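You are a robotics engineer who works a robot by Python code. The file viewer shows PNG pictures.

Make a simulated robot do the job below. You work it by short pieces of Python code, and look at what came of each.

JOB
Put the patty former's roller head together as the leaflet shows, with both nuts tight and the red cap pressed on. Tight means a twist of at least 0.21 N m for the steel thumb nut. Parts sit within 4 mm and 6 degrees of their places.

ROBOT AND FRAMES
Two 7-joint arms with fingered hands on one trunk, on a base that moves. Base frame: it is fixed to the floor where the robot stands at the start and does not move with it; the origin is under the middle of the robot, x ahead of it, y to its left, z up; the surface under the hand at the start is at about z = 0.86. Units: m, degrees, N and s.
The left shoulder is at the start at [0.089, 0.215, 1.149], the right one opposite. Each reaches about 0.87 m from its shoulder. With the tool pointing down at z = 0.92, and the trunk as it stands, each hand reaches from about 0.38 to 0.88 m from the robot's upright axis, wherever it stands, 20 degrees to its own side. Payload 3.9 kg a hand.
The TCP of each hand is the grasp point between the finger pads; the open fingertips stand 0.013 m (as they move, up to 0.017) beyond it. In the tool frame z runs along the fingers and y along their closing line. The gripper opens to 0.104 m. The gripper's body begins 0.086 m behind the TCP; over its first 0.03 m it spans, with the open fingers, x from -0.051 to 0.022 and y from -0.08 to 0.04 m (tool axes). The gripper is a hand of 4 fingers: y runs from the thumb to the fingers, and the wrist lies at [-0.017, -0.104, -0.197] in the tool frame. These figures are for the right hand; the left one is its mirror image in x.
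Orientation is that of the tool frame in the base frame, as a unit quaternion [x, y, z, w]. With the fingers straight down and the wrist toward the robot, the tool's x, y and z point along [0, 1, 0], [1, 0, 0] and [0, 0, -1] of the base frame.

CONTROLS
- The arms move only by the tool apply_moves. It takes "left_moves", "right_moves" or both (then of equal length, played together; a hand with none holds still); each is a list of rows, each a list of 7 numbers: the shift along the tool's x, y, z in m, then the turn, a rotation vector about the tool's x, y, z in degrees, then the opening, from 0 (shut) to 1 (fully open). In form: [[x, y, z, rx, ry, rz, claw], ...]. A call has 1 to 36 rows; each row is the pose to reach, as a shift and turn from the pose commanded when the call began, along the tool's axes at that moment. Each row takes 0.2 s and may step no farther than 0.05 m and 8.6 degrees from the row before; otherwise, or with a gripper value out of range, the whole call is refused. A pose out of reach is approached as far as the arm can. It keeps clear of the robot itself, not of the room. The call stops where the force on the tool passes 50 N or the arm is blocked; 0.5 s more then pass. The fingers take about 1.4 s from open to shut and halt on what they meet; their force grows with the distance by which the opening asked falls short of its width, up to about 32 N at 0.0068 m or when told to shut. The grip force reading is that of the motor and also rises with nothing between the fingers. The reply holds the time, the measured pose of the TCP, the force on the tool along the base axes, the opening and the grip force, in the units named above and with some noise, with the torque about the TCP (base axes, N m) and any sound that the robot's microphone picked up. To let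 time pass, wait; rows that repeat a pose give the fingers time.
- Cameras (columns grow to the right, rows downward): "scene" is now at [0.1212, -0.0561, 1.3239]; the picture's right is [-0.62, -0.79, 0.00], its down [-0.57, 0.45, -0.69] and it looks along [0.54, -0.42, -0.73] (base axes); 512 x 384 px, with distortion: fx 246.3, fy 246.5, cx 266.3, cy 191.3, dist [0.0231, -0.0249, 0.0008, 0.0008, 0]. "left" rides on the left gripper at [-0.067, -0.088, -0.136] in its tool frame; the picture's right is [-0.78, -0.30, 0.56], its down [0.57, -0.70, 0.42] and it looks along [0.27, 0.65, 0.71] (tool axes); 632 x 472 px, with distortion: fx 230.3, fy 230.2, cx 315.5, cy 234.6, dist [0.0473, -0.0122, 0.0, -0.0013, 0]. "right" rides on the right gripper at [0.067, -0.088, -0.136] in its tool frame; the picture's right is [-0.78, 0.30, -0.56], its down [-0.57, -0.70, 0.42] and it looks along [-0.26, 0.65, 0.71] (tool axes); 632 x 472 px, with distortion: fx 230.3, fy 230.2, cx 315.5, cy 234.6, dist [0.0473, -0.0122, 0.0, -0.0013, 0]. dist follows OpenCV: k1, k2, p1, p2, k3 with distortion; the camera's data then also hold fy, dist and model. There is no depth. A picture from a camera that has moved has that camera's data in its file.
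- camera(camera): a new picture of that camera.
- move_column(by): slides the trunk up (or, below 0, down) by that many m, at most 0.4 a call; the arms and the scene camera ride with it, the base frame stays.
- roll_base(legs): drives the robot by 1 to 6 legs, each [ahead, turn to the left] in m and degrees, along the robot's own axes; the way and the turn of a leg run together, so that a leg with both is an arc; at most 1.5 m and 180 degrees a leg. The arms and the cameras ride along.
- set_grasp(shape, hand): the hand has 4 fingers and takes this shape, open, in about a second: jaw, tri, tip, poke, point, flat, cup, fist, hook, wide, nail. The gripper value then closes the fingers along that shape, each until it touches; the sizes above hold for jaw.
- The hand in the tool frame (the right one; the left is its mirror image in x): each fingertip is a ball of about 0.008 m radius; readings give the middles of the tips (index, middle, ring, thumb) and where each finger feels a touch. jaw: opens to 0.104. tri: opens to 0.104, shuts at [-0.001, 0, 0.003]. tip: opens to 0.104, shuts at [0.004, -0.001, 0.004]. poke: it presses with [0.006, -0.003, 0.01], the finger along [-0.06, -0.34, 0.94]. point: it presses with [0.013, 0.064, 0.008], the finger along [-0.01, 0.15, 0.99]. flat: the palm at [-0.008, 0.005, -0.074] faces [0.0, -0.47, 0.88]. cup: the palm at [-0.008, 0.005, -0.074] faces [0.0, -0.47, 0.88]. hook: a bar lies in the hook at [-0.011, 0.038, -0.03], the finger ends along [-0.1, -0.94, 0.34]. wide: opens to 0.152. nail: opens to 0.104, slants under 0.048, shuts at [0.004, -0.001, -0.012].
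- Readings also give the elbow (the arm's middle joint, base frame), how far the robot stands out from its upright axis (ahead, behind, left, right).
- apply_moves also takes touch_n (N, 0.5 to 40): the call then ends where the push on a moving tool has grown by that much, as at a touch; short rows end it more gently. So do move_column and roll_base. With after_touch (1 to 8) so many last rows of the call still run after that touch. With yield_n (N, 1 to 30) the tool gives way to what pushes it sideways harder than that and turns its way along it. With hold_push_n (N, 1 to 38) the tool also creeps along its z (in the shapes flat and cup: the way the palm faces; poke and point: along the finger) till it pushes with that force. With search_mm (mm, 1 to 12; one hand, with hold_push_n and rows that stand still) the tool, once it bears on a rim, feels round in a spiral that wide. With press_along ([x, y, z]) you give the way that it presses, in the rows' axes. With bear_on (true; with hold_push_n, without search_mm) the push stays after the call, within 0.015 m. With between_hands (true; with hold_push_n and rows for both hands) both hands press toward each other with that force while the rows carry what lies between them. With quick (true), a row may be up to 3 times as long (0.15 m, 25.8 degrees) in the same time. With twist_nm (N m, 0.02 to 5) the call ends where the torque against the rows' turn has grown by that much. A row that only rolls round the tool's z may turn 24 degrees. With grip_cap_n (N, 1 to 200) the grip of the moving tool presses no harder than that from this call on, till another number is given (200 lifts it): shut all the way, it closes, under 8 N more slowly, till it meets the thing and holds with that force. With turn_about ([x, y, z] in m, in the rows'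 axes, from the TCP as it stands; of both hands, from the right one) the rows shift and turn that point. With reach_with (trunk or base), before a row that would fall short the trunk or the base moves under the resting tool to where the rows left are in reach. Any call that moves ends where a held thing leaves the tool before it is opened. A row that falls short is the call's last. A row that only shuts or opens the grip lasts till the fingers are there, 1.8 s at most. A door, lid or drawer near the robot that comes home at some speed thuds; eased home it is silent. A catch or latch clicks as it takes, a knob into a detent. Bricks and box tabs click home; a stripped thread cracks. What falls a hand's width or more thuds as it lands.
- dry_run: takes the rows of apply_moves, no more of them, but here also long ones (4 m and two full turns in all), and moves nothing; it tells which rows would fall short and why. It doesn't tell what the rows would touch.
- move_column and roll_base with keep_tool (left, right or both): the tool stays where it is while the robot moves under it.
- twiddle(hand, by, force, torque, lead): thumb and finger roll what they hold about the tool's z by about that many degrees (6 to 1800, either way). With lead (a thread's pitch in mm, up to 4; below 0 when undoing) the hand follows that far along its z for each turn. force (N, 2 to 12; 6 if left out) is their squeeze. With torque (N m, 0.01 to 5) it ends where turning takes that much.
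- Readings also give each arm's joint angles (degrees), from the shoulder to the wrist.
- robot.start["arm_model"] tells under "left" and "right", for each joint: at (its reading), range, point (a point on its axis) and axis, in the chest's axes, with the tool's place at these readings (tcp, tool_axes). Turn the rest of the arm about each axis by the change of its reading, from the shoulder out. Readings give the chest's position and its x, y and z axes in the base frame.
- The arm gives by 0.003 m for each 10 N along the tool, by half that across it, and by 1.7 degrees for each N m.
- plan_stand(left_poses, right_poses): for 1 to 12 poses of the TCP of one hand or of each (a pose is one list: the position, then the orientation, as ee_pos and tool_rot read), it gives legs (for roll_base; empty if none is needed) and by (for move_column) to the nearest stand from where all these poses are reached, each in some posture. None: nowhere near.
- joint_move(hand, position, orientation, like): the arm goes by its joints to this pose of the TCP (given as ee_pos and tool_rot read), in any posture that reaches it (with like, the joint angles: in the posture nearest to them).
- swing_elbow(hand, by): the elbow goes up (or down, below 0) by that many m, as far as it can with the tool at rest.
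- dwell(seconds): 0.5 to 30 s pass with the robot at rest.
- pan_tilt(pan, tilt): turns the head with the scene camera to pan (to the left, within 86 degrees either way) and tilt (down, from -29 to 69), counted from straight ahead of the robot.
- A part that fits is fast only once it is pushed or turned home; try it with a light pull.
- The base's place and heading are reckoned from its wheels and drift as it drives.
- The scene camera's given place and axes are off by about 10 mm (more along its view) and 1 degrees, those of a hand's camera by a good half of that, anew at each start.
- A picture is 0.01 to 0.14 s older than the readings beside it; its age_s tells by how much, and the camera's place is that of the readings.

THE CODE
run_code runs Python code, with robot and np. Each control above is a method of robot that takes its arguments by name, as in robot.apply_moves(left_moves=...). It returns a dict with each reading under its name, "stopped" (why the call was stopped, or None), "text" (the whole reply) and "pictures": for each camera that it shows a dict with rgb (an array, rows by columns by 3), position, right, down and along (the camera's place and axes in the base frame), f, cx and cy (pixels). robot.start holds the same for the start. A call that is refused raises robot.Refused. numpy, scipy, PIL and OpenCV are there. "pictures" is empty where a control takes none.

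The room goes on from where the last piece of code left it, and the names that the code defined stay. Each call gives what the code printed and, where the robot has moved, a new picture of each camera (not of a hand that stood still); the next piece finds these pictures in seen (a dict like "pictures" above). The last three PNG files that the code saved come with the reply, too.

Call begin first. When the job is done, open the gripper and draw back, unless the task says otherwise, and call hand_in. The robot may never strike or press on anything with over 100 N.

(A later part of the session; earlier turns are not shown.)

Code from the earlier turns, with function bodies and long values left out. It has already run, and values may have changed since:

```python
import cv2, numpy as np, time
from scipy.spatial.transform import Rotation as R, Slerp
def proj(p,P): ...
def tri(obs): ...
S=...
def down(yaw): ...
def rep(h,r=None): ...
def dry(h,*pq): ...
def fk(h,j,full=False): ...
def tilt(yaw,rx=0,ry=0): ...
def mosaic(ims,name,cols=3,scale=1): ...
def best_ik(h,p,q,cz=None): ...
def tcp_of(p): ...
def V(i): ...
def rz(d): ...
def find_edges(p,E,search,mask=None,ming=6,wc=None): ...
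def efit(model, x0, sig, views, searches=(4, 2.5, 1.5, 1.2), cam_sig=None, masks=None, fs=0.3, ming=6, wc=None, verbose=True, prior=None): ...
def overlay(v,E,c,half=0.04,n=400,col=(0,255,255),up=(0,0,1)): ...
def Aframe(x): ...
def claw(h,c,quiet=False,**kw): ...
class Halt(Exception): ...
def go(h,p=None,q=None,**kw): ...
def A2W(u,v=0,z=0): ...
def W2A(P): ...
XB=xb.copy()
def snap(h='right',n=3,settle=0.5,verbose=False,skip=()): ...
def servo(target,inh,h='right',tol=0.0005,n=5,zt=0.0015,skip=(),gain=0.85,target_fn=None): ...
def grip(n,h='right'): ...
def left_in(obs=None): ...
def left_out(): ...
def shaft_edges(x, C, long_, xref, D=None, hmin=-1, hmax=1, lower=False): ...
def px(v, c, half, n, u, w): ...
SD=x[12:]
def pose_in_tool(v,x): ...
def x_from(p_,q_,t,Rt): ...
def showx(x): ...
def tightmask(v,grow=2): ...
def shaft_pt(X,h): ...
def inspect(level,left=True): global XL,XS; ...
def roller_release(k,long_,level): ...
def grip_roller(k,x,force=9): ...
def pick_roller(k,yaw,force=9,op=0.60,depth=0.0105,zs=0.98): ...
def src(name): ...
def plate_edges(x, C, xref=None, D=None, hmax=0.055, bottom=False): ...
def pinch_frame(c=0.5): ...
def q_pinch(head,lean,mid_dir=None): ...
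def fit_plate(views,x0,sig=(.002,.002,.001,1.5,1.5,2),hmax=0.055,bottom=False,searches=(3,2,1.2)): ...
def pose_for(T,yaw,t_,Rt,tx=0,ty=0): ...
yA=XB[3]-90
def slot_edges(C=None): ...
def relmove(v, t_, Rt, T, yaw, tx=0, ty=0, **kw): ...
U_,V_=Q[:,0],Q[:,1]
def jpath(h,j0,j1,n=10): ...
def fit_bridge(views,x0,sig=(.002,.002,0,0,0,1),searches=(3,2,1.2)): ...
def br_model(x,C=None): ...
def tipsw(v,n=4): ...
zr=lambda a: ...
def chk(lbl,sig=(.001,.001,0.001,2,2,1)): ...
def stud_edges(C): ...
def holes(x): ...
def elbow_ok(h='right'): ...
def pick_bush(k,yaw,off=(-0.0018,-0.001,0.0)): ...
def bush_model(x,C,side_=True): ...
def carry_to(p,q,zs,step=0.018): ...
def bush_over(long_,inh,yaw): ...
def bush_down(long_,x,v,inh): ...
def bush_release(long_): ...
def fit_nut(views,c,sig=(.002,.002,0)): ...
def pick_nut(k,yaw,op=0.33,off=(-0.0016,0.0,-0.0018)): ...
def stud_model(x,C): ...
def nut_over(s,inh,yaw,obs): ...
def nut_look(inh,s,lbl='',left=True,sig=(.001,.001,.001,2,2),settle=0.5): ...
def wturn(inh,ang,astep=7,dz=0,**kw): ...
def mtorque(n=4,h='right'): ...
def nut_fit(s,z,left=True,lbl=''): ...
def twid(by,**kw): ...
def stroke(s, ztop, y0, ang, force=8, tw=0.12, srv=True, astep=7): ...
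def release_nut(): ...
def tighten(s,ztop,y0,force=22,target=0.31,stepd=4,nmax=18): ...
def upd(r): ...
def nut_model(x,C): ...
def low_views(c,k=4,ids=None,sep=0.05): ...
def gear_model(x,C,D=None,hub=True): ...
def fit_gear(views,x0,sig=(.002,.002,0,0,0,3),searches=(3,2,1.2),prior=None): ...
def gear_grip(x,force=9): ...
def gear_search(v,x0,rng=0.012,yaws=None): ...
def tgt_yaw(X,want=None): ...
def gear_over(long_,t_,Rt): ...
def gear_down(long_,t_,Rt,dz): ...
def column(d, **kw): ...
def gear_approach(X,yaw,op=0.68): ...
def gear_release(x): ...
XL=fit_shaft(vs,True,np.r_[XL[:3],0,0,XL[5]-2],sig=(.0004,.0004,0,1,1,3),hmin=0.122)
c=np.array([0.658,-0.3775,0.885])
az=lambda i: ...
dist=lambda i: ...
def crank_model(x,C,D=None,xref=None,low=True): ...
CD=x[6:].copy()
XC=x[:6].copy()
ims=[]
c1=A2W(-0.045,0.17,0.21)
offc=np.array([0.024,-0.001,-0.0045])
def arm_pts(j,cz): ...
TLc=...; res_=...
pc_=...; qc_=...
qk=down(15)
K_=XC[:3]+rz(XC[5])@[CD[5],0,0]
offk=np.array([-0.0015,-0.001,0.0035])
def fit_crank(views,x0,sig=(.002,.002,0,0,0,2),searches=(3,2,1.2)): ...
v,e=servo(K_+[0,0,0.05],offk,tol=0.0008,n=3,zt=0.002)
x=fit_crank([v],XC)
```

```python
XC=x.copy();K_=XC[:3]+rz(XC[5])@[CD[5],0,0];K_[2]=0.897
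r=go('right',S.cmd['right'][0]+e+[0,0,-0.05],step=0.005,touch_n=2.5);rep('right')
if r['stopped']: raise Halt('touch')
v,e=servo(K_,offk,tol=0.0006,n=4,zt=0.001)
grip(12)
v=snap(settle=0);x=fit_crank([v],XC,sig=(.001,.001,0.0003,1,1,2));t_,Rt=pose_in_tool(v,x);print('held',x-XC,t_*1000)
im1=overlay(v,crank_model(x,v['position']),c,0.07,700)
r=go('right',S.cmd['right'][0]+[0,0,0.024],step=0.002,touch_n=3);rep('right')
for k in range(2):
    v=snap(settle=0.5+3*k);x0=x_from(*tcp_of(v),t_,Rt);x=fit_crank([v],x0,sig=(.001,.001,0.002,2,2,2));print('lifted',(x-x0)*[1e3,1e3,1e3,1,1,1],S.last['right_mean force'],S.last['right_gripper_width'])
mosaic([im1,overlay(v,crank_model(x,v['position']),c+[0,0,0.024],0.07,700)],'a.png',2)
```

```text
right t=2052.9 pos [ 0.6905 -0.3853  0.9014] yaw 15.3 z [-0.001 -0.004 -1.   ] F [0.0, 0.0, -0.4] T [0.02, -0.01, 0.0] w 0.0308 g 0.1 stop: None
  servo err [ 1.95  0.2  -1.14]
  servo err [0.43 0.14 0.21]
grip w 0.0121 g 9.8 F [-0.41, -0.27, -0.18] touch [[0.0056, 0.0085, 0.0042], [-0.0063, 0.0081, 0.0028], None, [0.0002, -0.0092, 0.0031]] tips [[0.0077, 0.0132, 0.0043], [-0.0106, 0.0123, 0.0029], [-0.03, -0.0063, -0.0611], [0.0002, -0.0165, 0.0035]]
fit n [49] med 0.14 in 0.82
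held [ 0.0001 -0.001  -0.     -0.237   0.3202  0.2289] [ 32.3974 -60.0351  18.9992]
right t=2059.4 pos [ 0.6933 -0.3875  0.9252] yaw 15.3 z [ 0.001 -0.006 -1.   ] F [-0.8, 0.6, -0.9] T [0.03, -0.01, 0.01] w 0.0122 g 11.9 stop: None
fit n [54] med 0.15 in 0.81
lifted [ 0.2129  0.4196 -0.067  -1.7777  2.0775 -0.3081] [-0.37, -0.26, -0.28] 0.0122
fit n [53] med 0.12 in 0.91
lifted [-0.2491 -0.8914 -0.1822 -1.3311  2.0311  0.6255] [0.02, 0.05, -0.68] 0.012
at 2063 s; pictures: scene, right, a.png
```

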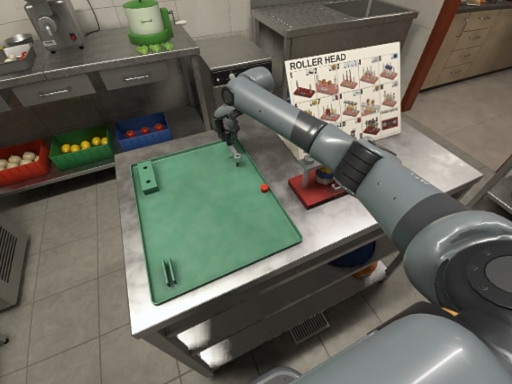

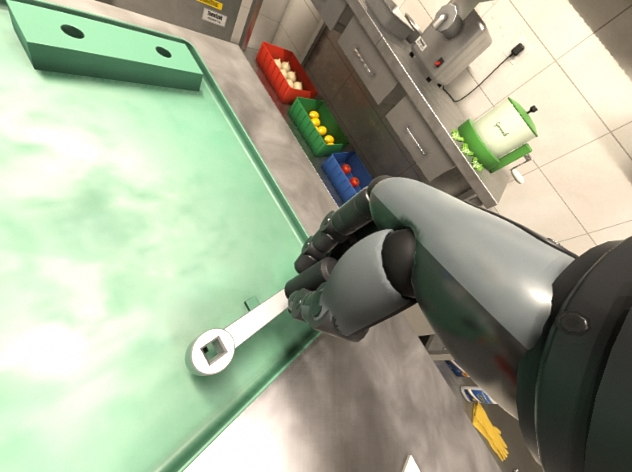

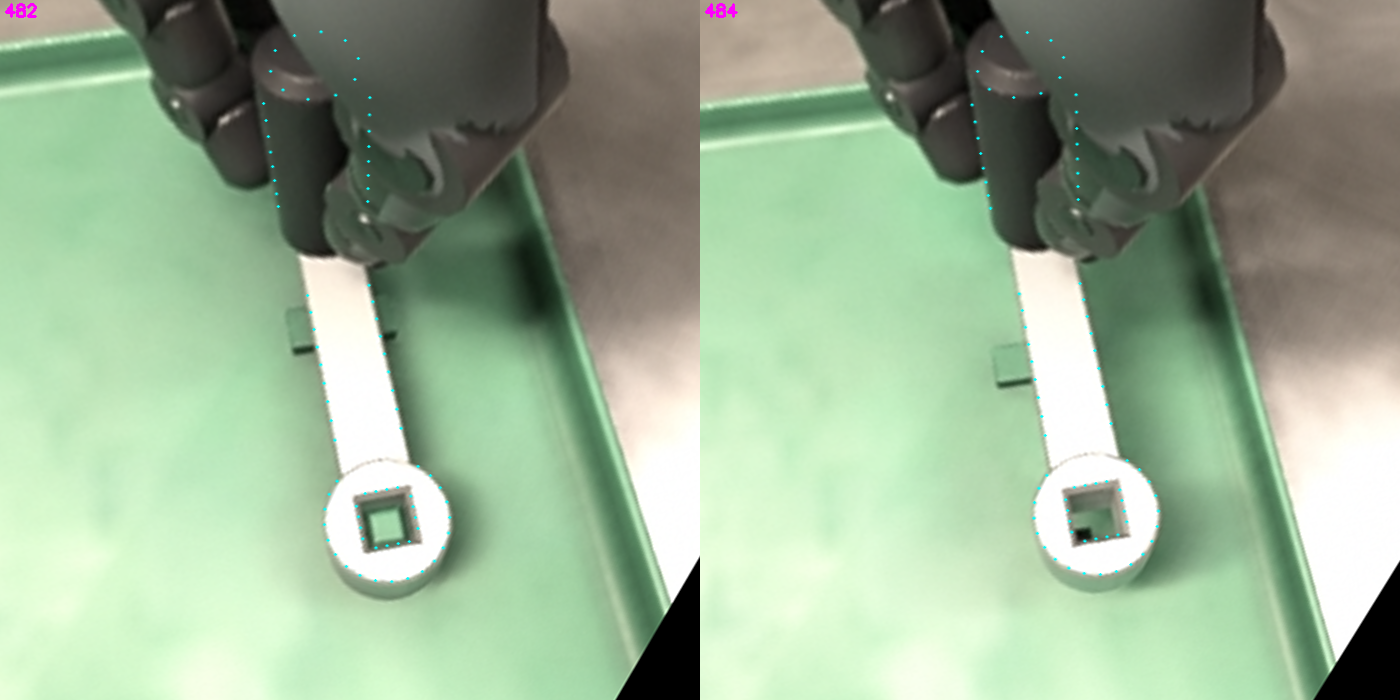

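```python
t_,Rt=pose_in_tool(v,x)
def cchk(lbl,left=False,sig=(.0015,.0015,0.001,1.5,1.5,2),settle=0.5):
    global t_,Rt
    v=snap(settle=settle);x0=x_from(*tcp_of(v),t_,Rt);vs=[v]+([snap('left',settle=0)] if left else [])
    x=fit_crank(vs,x0,sig=sig,searches=(5,3,2,1.2));print(lbl,'t %.0f'%S.last['clock'],((x-x0)*[1e3,1e3,1e3,1,1,1]).round(2),S.last['right_gripper_width']);t_,Rt=pose_in_tool(v,x)
    mosaic([overlay(w,crank_model(x,w['position']),x[:3]+rz(x[5])@[0.03,0,0],0.07,750) for w in vs],'a.png',2)
    return x,v
go('right',S.cmd['right'][0]+[0,0,0.012],step=0.006)
go('right',[0.53,-0.28,0.94],down(-10),step=0.018,astep=4)
x,v=cchk('mid')
column(1.34-S.last['chest position'][2],keep_tool='right');rep('right');elbow_ok()
x,v=cchk('col')
```

```text
fit n [56] med 0.13 in 0.96
mid t 2068 [ 1.51  2.17 -0.58 -0.62  0.5  -2.01] 0.012
chest [0.0004, 0.0004, 1.3393] None
right t=2071.4 pos [ 0.5305 -0.2816  0.9388] yaw -9.7 z [ 0.001 -0.007 -1.   ] F [0.0, -0.1, -0.3] T [-0.03, 0.01, -0.03] w 0.0119 g 12.3 stop: None
j [25.8, 41.3, -49.9, 102.9, 16.0, -63.5, 55.1] elbow [0.1096, -0.4281, 1.1421]
fit n [56] med 0.16 in 0.89
col t 2072 [-0.8  -0.97 -0.09 -0.5  -0.07  0.87] 0.0119
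at 2072 s; pictures: scene, right, left, a.png
```

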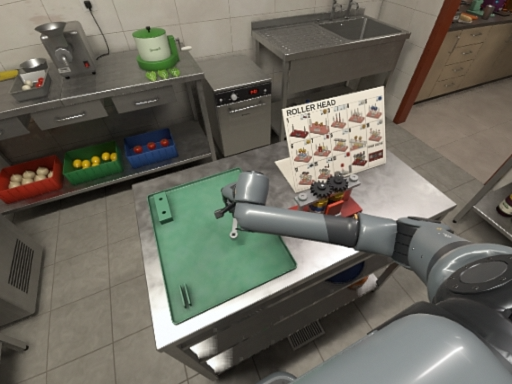

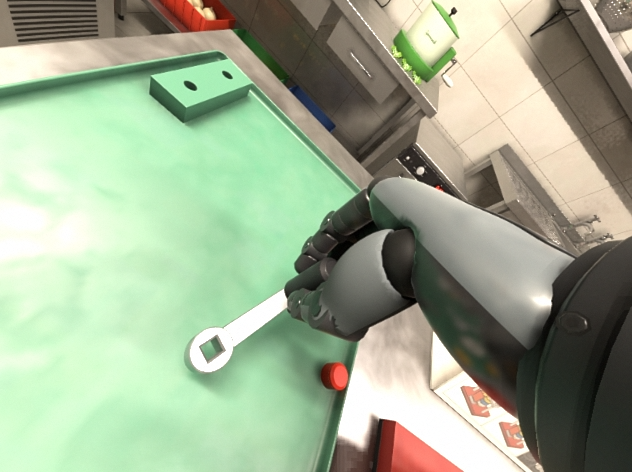

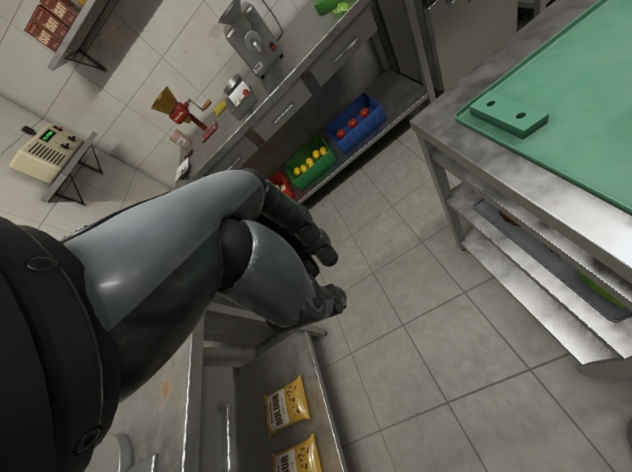

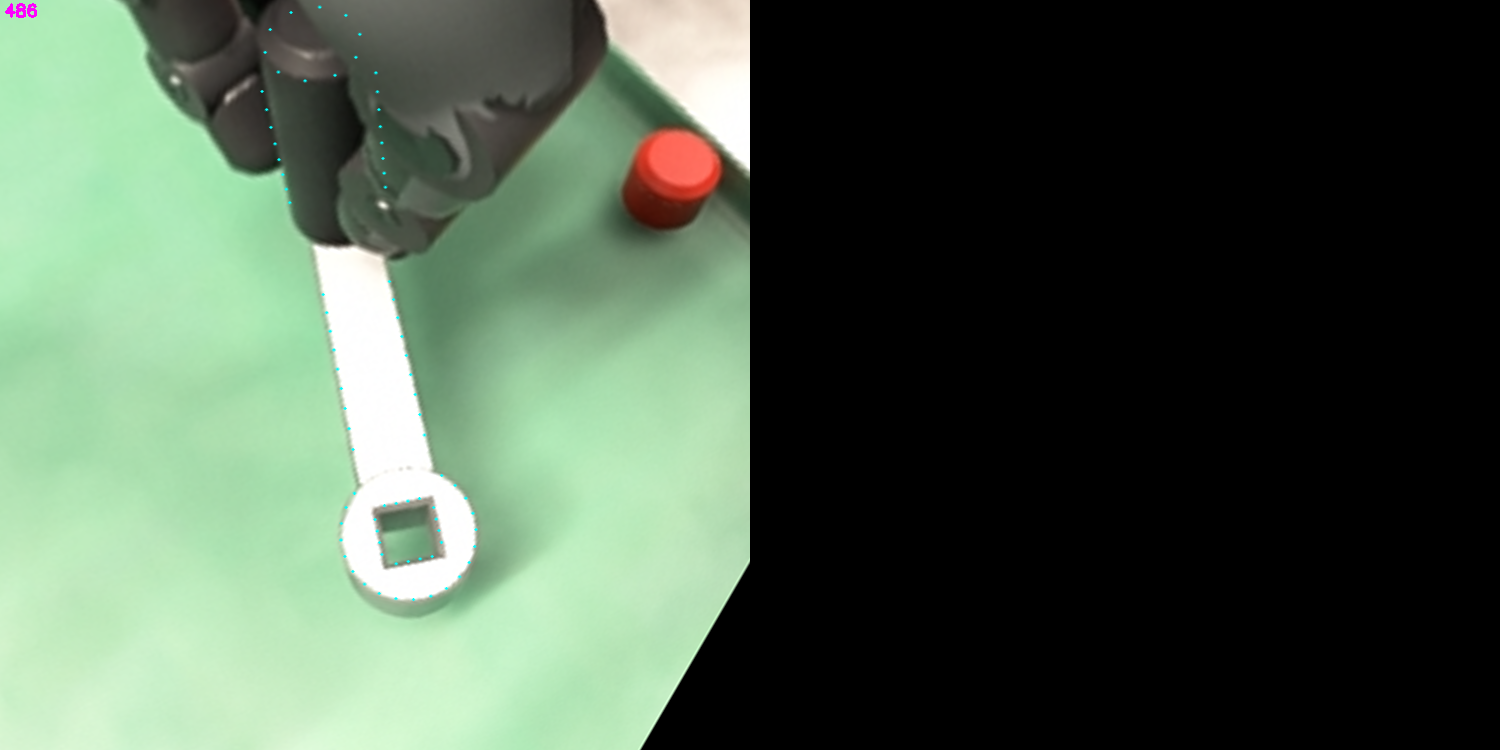

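```python
ywc=yA+0.5;Ptop=shaft_pt(XL,SD[13])
go('right',*pose_for(A2W(-0.29,0.02,0.05),ywc,t_,Rt),step=0.012,astep=3);elbow_ok()
x,v=cchk('turned')
t=dry('right',pose_for(A2W(-0.27,0,0.193),ywc,t_,Rt),pose_for(A2W(0.03,0,0.193),ywc,t_,Rt),pose_for(A2W(0.03,0,0.149),ywc,t_,Rt));print(t[:200])
if not t.startswith('every'): raise Halt('reach')
go('right',*pose_for(A2W(-0.27,0,0.193),ywc,t_,Rt),step=0.015)
go('right',*pose_for(A2W(0.03,0,0.193),ywc,t_,Rt),step=0.015);elbow_ok()
left_in()
x,v=cchk('over',left=True);print(showx(x),W2A(shaft_pt(x,-0.018))*1000)
```

```text
j [17.1, 26.0, -41.3, 102.2, -8.6, -104.4, 100.1] elbow [0.0931, -0.3642, 1.0955]
fit n [56] med 0.22 in 0.88
turned t 2078 [ 0.06 -0.9  -3.84  0.55 -1.41 -0.1 ] 0.012
every row is in reach
right fingertips at the last pose, as now bent (base frame): [[0.374, -0.647, 1.053], [0.356, -0.652, 1.053], [0.332, -0.639, 1.119], [0.359, -0.623, 1.052]]
j [15.1, 20.8, 19.0, 105.5, -11.2, -96.0, 39.1] elbow [0.0868, -0.3623, 1.0919]
fit n [51, 53] med 0.28 in 0.68
over t 2091 [0.23 1.08 1.92 3.11 2.92 0.16] 0.0119
uvz [ 30.47   1.56 192.97] lean(u,v) 2.32 3.64 yaw 0.8 [ 29.7372   0.4187 175.0258]
at 2091 s; pictures: scene, right, left, a.png
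```

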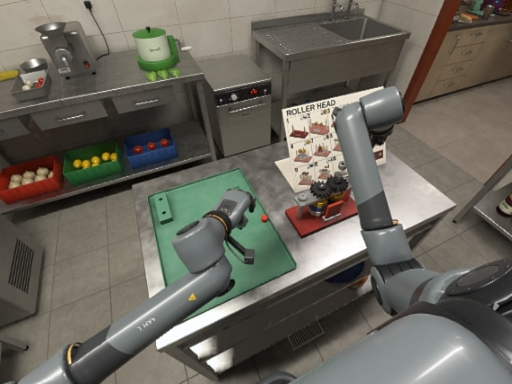

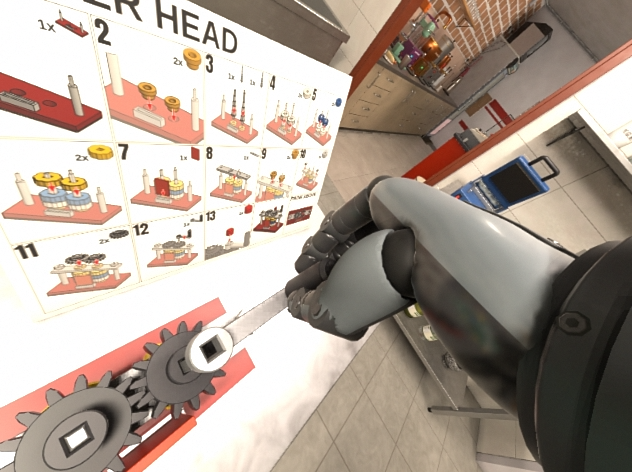

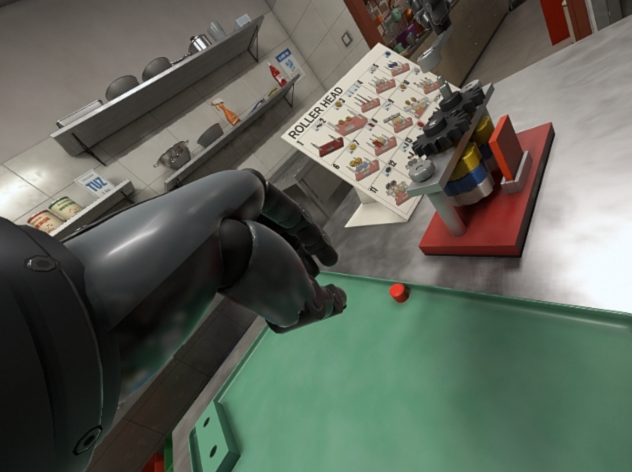

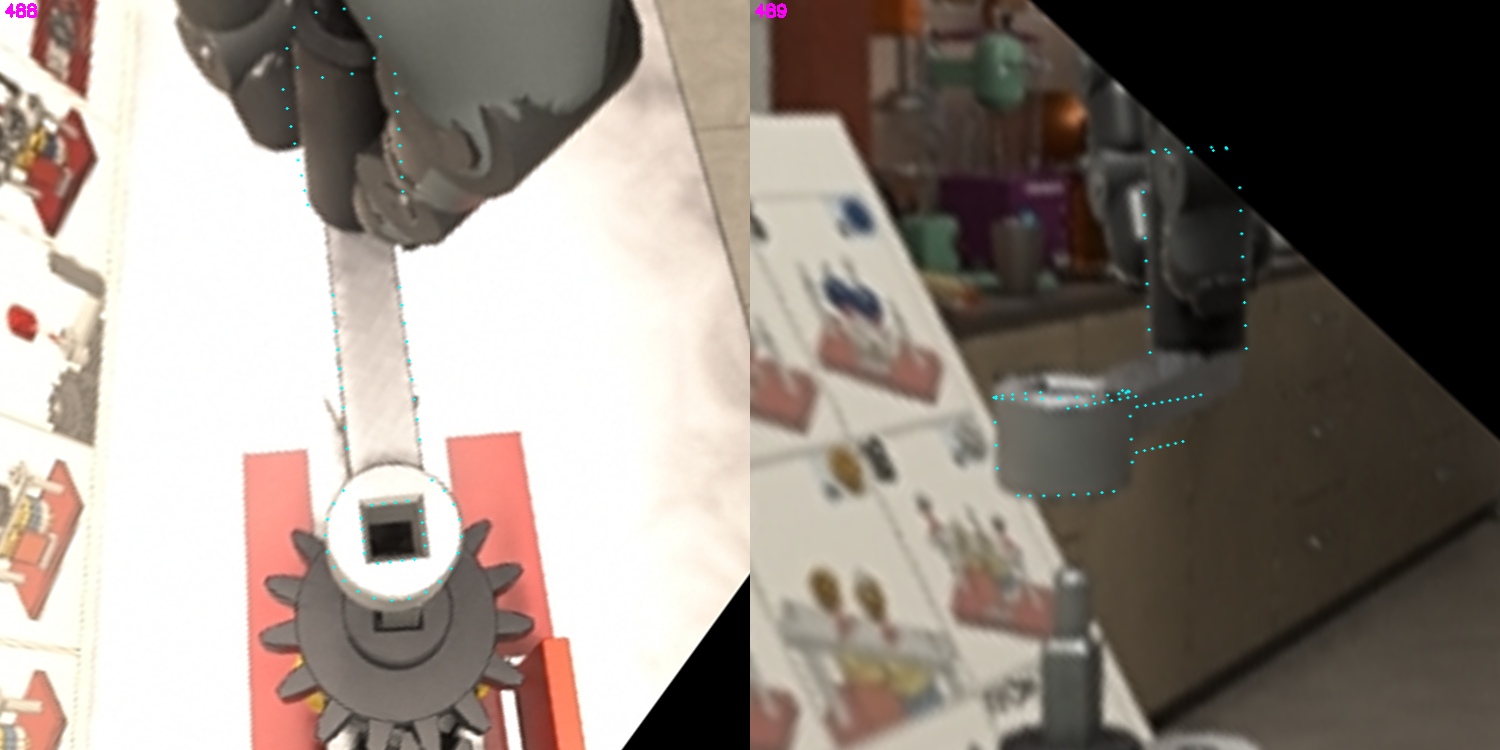

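```python
vr,vl=V(488),V(489)
def lean2tilt(lu,lv): return (Aframe(XB)[1]@np.array([-lv,lu,0]))[:2]
def crank_multi(vs,x):
    out=[]
    for lu in(-5,-3,-1,1):
        for lv in(-2,0,2,4):
            x0=np.r_[x[:2],x[2]+0.001,lean2tilt(lu,lv),x[5]]
            xx,_=efit(lambda y,C:crank_model(y,C,None,x0),x0,(.0015,.0015,0.002,2,2,2),vs,masks=[tightmask(w) for w in vs],searches=(2.5,1.5,1.2),verbose=False)
            n=sum(((lambda o,E,w:(abs(((proj(w,E[:,:3])-o[0])*o[1]).sum(1))<0.5)&o[2])(find_edges(w,E,1.2,tightmask(w)),E,w)).sum() for w in vs for E in [crank_model(xx,w['position'],None,x0)])
            out.append((n,xx))
    out.sort(key=lambda a:-a[0])
    for n,xx in out[:6]: print(n,showx(xx))
    return out[0][1]
x=crank_multi([vr,vl],x)
mosaic([overlay(w,crank_model(x,w['position']),x[:3]+rz(x[5])@[0.03,0,0],0.06,850) for w in (vr,vl)],'a.png',2)
```

```text
81 uvz [ 30.54   1.62 193.7 ] lean(u,v) -4.16 -1.51 yaw 0.7
81 uvz [ 30.47   1.65 193.9 ] lean(u,v) -3.96 0.39 yaw 0.9
80 uvz [ 30.56   1.64 193.62] lean(u,v) -4.32 0.10 yaw 0.9
80 uvz [ 30.52   1.59 193.69] lean(u,v) -4.23 0.03 yaw 0.9
80 uvz [ 30.53   1.58 193.7 ] lean(u,v) -4.21 0.08 yaw 0.9
80 uvz [ 30.44   1.62 194.04] lean(u,v) -3.69 0.03 yaw 0.9
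at 2091 s; pictures: a.png
```

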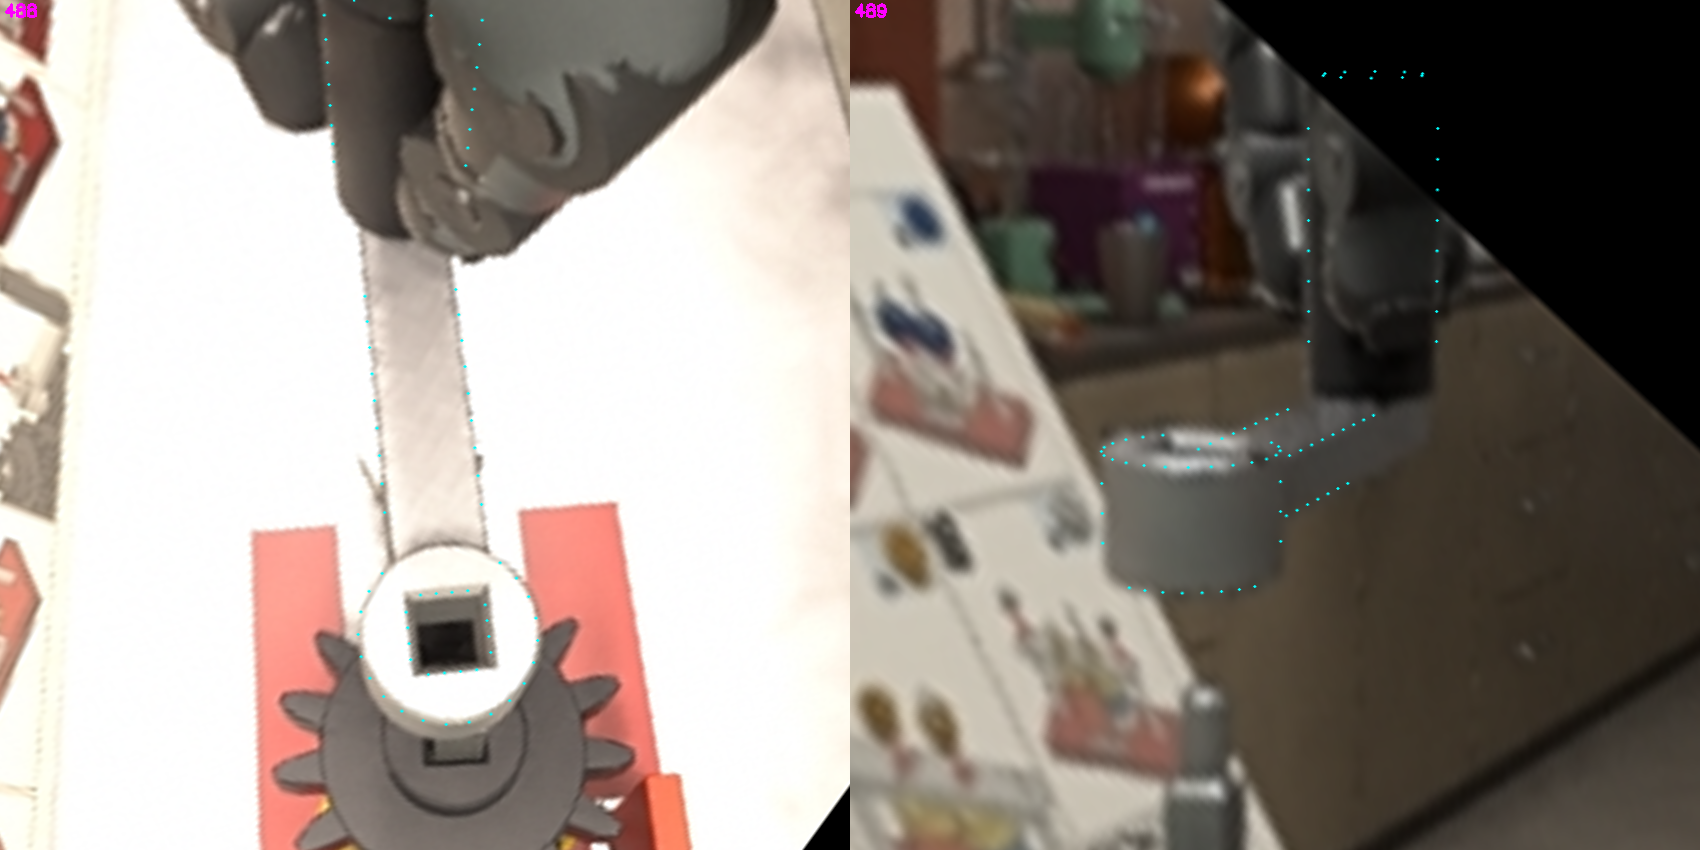

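```python
rep('right')
x=np.r_[A2W(0.0305,0.0016,0.1938),lean2tilt(-4.0,0.0),yA+0.9];v=vr;t_,Rt=pose_in_tool(v,x)
def crank_fit(lbl):
    global t_,Rt
    v=snap();vl=snap('left',settle=0);x0=x_from(*tcp_of(v),t_,Rt)
    x=fit_crank([v,vl],x0,sig=(.0015,.0015,0.001,1,1,2),searches=(4,2.5,1.5,1.2));t_,Rt=pose_in_tool(v,x)
    print(lbl,'held',showx(x0),'\n   fit',showx(x),'bottom',(W2A(shaft_pt(x,-0.018))*1000).round(2),'F',S.last['right_mean force'])
    mosaic([overlay(w,[crank_model(x,w['position']),shaft_edges(XL,w['position'],True,XL,hmin=0.122)],x[:3]+rz(x[5])@[0.02,0,-0.01],0.055,850) for w in (v,vl)],'a.png',2)
    return x,v
r=relmove(v,t_,Rt,Ptop+[0,0,0.0225],ywc,step=0.003,astep=1.5,touch_n=2);rep('right')
x,v=crank_fit('level');print(W2A(Ptop)*1000)
```

```text
right t=2091.2 pos [ 0.3632 -0.6394  1.0986] yaw -74.0 z [ 0.021 -0.048 -0.999] F [0.5, -0.1, -0.5] T [0.0, 0.0, -0.05] w 0.0119 g 12.0 stop: None
right t=2093.0 pos [ 0.3603 -0.6376  1.0859] yaw -74.5 z [ 0.039  0.022 -0.999] F [-0.4, -0.5, -0.3] T [-0.03, -0.04, 0.01] w 0.0114 g 11.5 stop: None
fit n [42, 56] med 0.26 in 0.81
level held uvz [ 28.92  -1.94 185.21] lean(u,v) 0.06 -0.13 yaw 0.5 
   fit uvz [ 29.21  -4.28 185.8 ] lean(u,v) 0.11 -3.13 yaw 2.4 bottom [ 29.17  -3.3  167.83] F [-0.11, 0.1, -0.59]
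[ 29.6827  -0.5692 162.2978]
at 2094 s; pictures: scene, right, a.png
```

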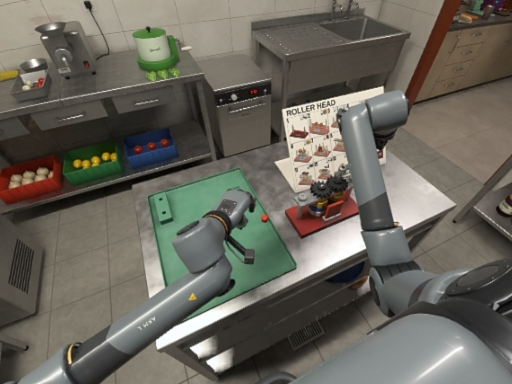

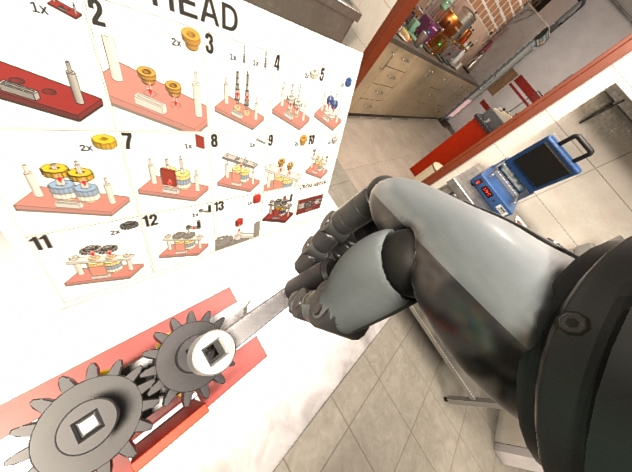

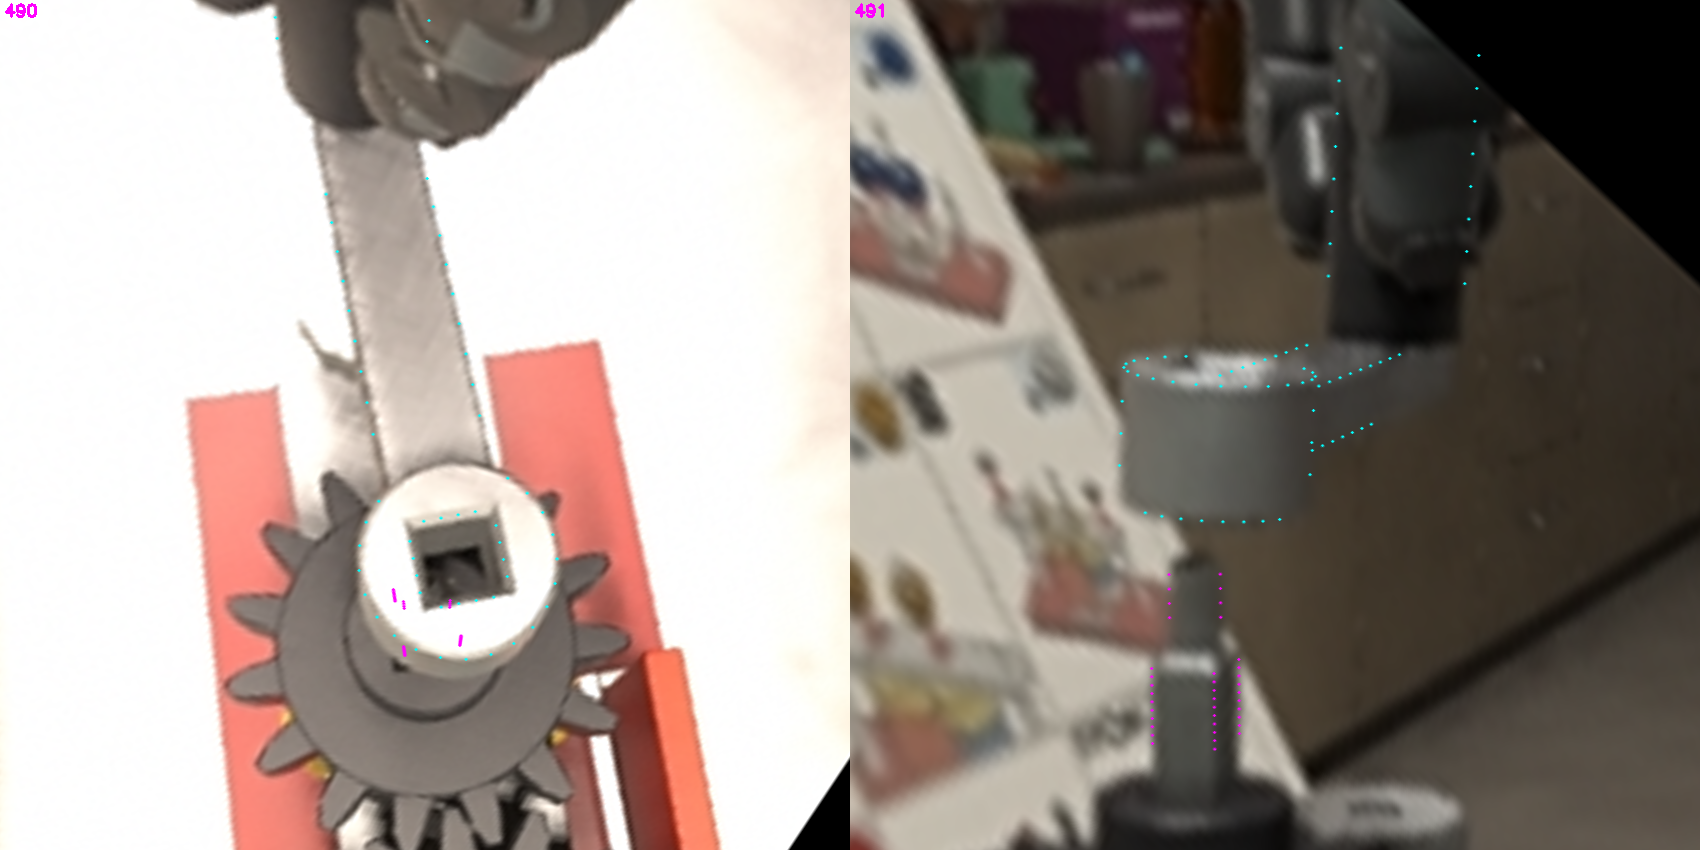

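```python
for k in range(3):
    r=relmove(v,t_,Rt,Ptop+[0,0,0.021],ywc,step=0.0015,astep=1,touch_n=2)
    x,v=crank_fit('adj')
    e=Ptop-shaft_pt(x,-0.018)
    if np.linalg.norm(e[:2])<0.001 and np.hypot(x[3],x[4])<1.2 and abs(x[5]-ywc)<1.5: break
```

```text
fit n [47, 62] med 0.21 in 0.73
adj held uvz [ 29.38  -0.49 184.2 ] lean(u,v) 0.01 -0.00 yaw 0.5 
   fit uvz [ 28.99   1.33 184.85] lean(u,v) 1.32 1.24 yaw -1.1 bottom [ 28.58   0.94 166.86] F [-0.26, -0.32, -0.71]
fit n [43, 60] med 0.24 in 0.78
adj held uvz [ 29.84   0.45 183.44] lean(u,v) 0.38 0.35 yaw 0.2 
   fit uvz [ 29.83   0.65 183.49] lean(u,v) 1.73 3.00 yaw 0.1 bottom [ 29.29  -0.29 165.53] F [-0.15, 0.05, -0.65]
fit n [42, 54] med 0.17 in 0.75
adj held uvz [ 29.64  -0.42 183.07] lean(u,v) -0.38 -0.01 yaw 0.5 
   fit uvz [ 29.61  -0.42 183.19] lean(u,v) -1.88 -0.96 yaw 0.5 bottom [ 30.2   -0.12 165.21] F [0.11, -0.35, -0.89]
at 2099 s; pictures: scene, right, a.png
```

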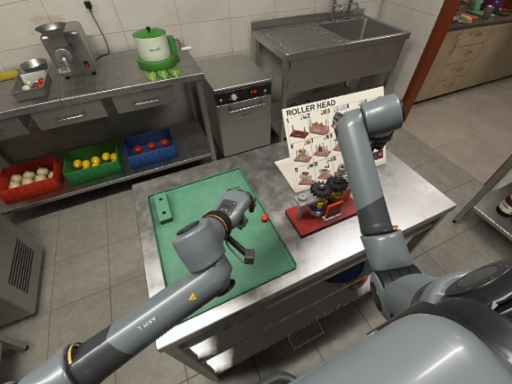

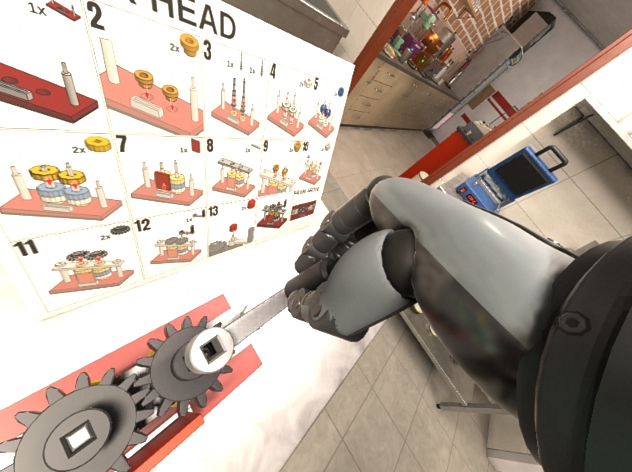

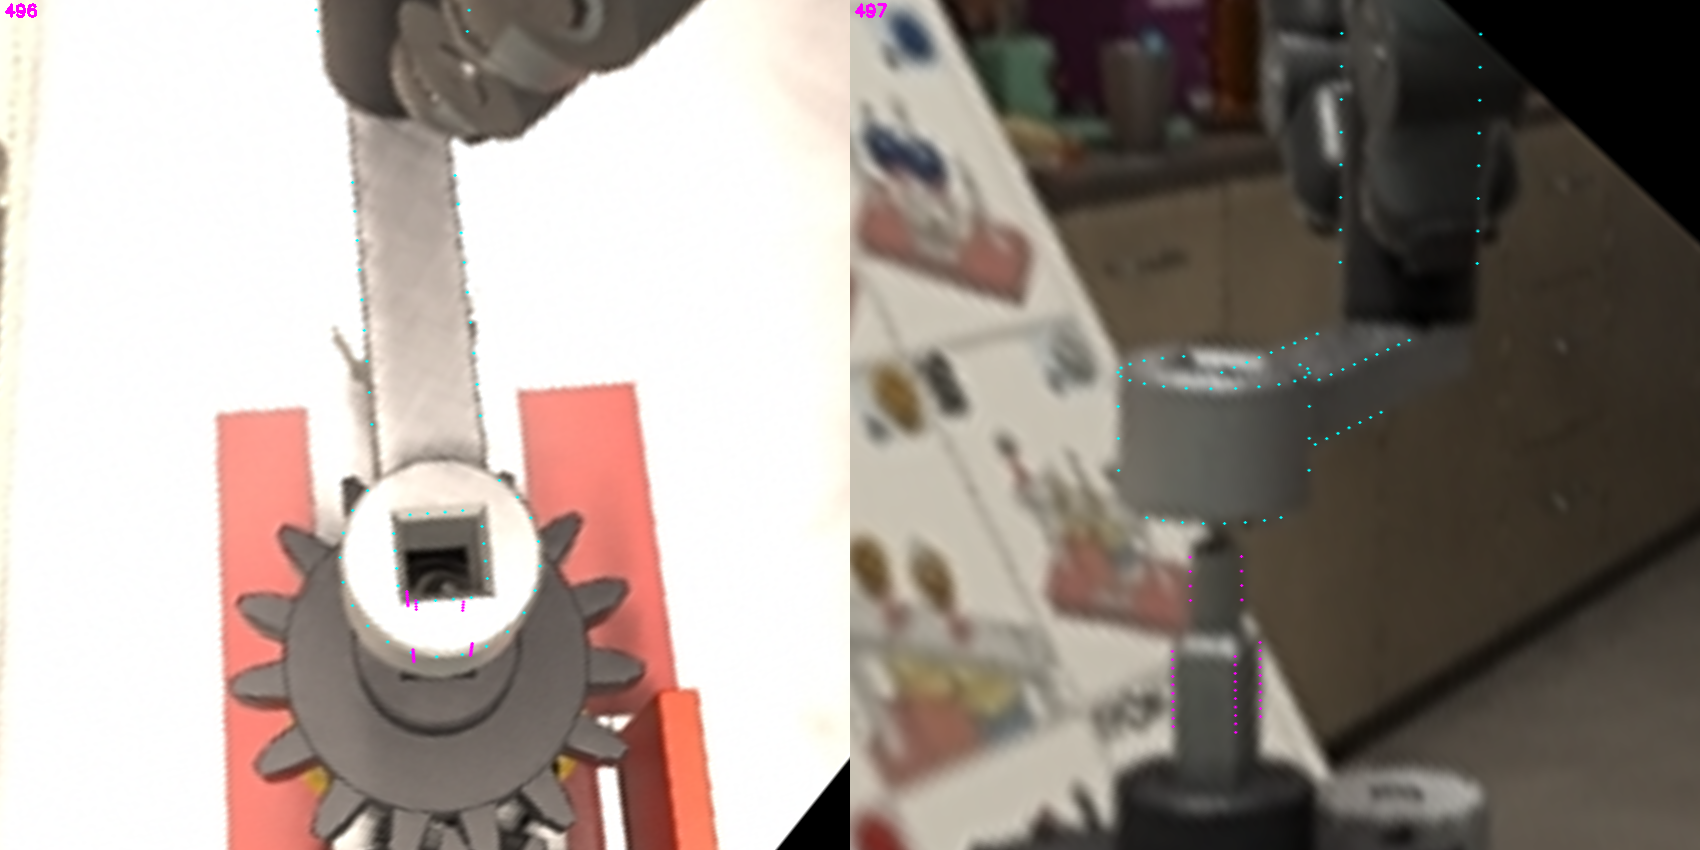

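```python
xe=np.r_[x[:3],lean2tilt(-1.2,-0.5),x[5]];t_,Rt=pose_in_tool(v,xe)
r=relmove(v,t_,Rt,Ptop+[0,0,0.009],ywc,step=0.0015,astep=0.5,touch_n=1.5,ease=False);rep('right')
x,v=crank_fit('on pin')
```

```text
right t=2101.5 pos [ 0.3609 -0.6383  1.0714] yaw -74.7 z [ 0.038 -0.013 -0.999] F [0.5, 0.2, 0.4] T [-0.02, -0.02, 0.0] w 0.0119 g 12.4 stop: None
fit n [43, 53] med 0.20 in 0.78
on pin held uvz [ 29.66  -0.39 171.52] lean(u,v) 0.06 -0.02 yaw 0.6 
   fit uvz [ 29.46  -1.65 171.4 ] lean(u,v) -0.35 -1.06 yaw 1.4 bottom [ 29.57  -1.32 153.4 ] F [0.26, -0.01, -0.56]
at 2102 s; pictures: scene, right, a.png
```

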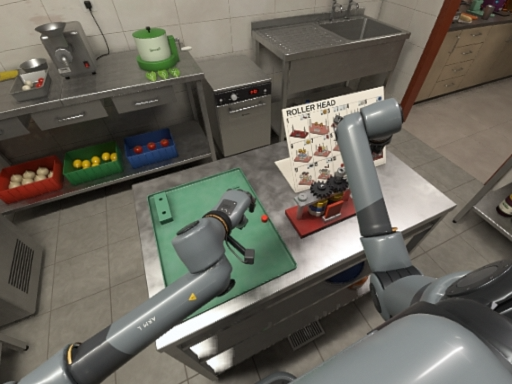

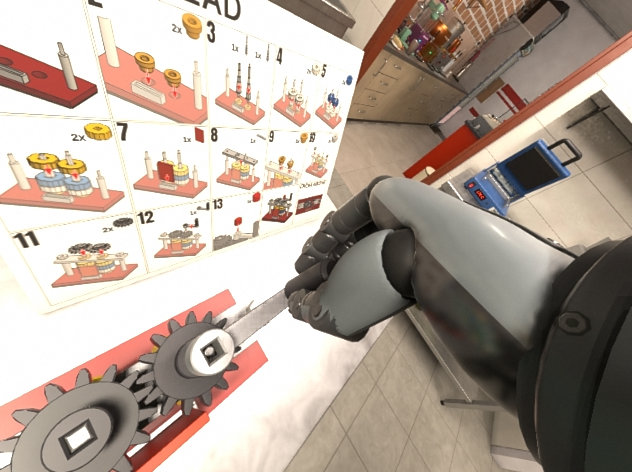

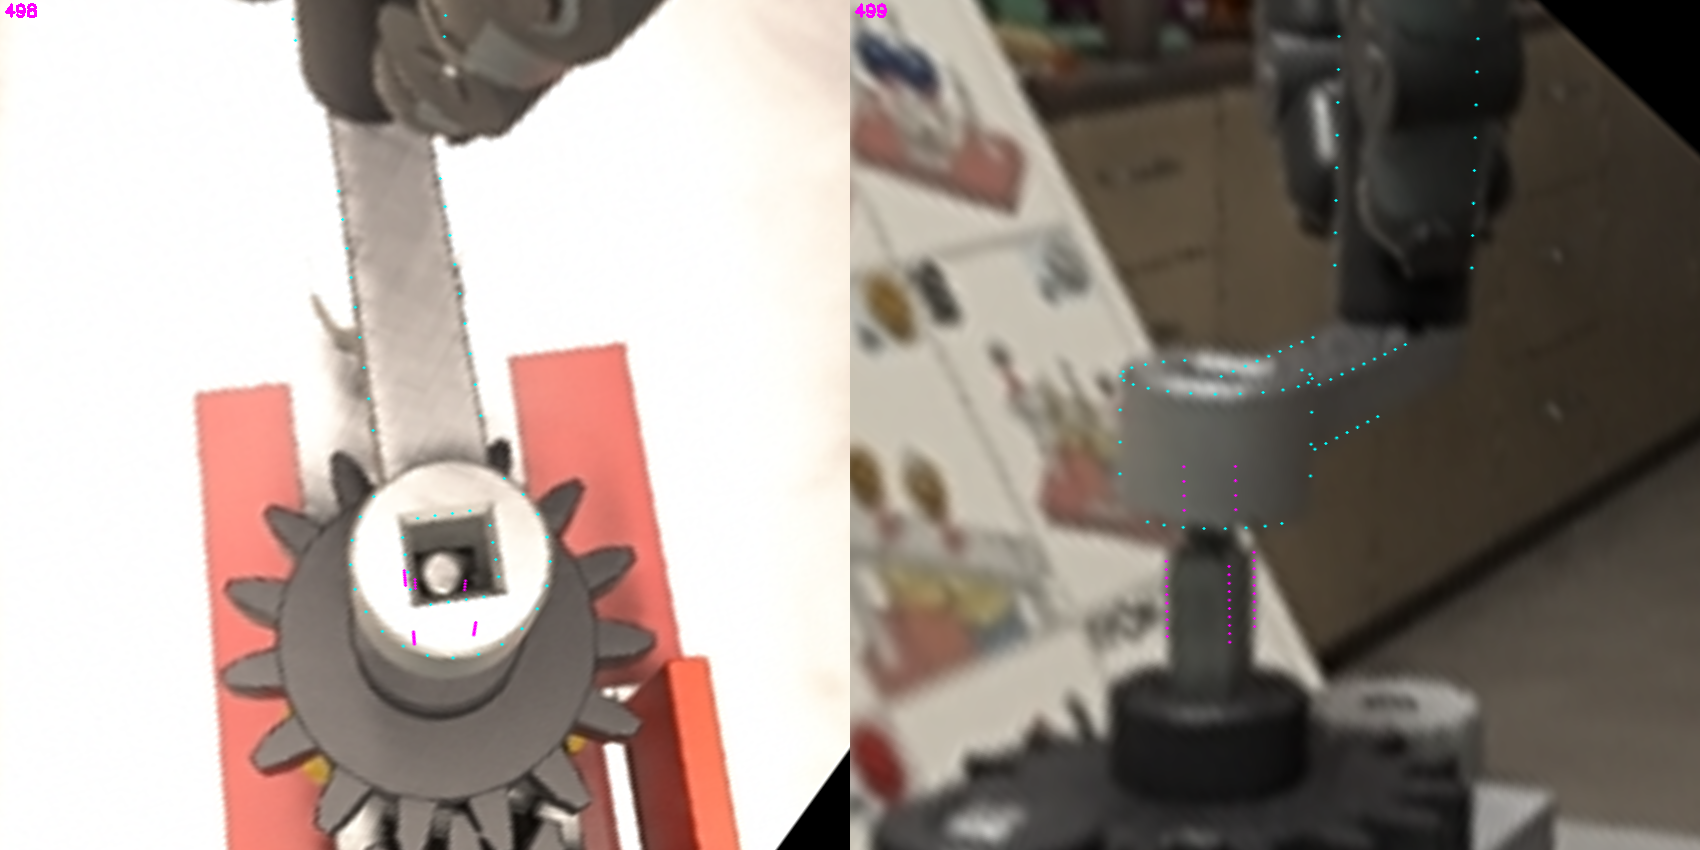

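```python
r=go('right',S.cmd['right'][0]+V_*0.0005+[0,0,-0.010],step=0.001,touch_n=1.5,ease=False);rep('right')
x,v=crank_fit('on square')
```

```text
right t=2104.4 pos [ 0.3619 -0.6373  1.0628] yaw -74.7 z [ 0.038 -0.013 -0.999] F [0.0, -0.9, 0.9] T [0.02, 0.01, 0.02] w 0.0115 g 11.9 stop: None
fit n [44, 59] med 0.23 in 0.81
on square held uvz [ 28.95  -1.43 162.4 ] lean(u,v) -0.28 -1.04 yaw 1.4 
   fit uvz [ 28.46  -0.76 164.82] lean(u,v) 0.80 -2.46 yaw 0.9 bottom [ 28.21   0.01 146.84] F [-0.45, -0.56, 0.22]
at 2105 s; pictures: scene, right, a.png
```

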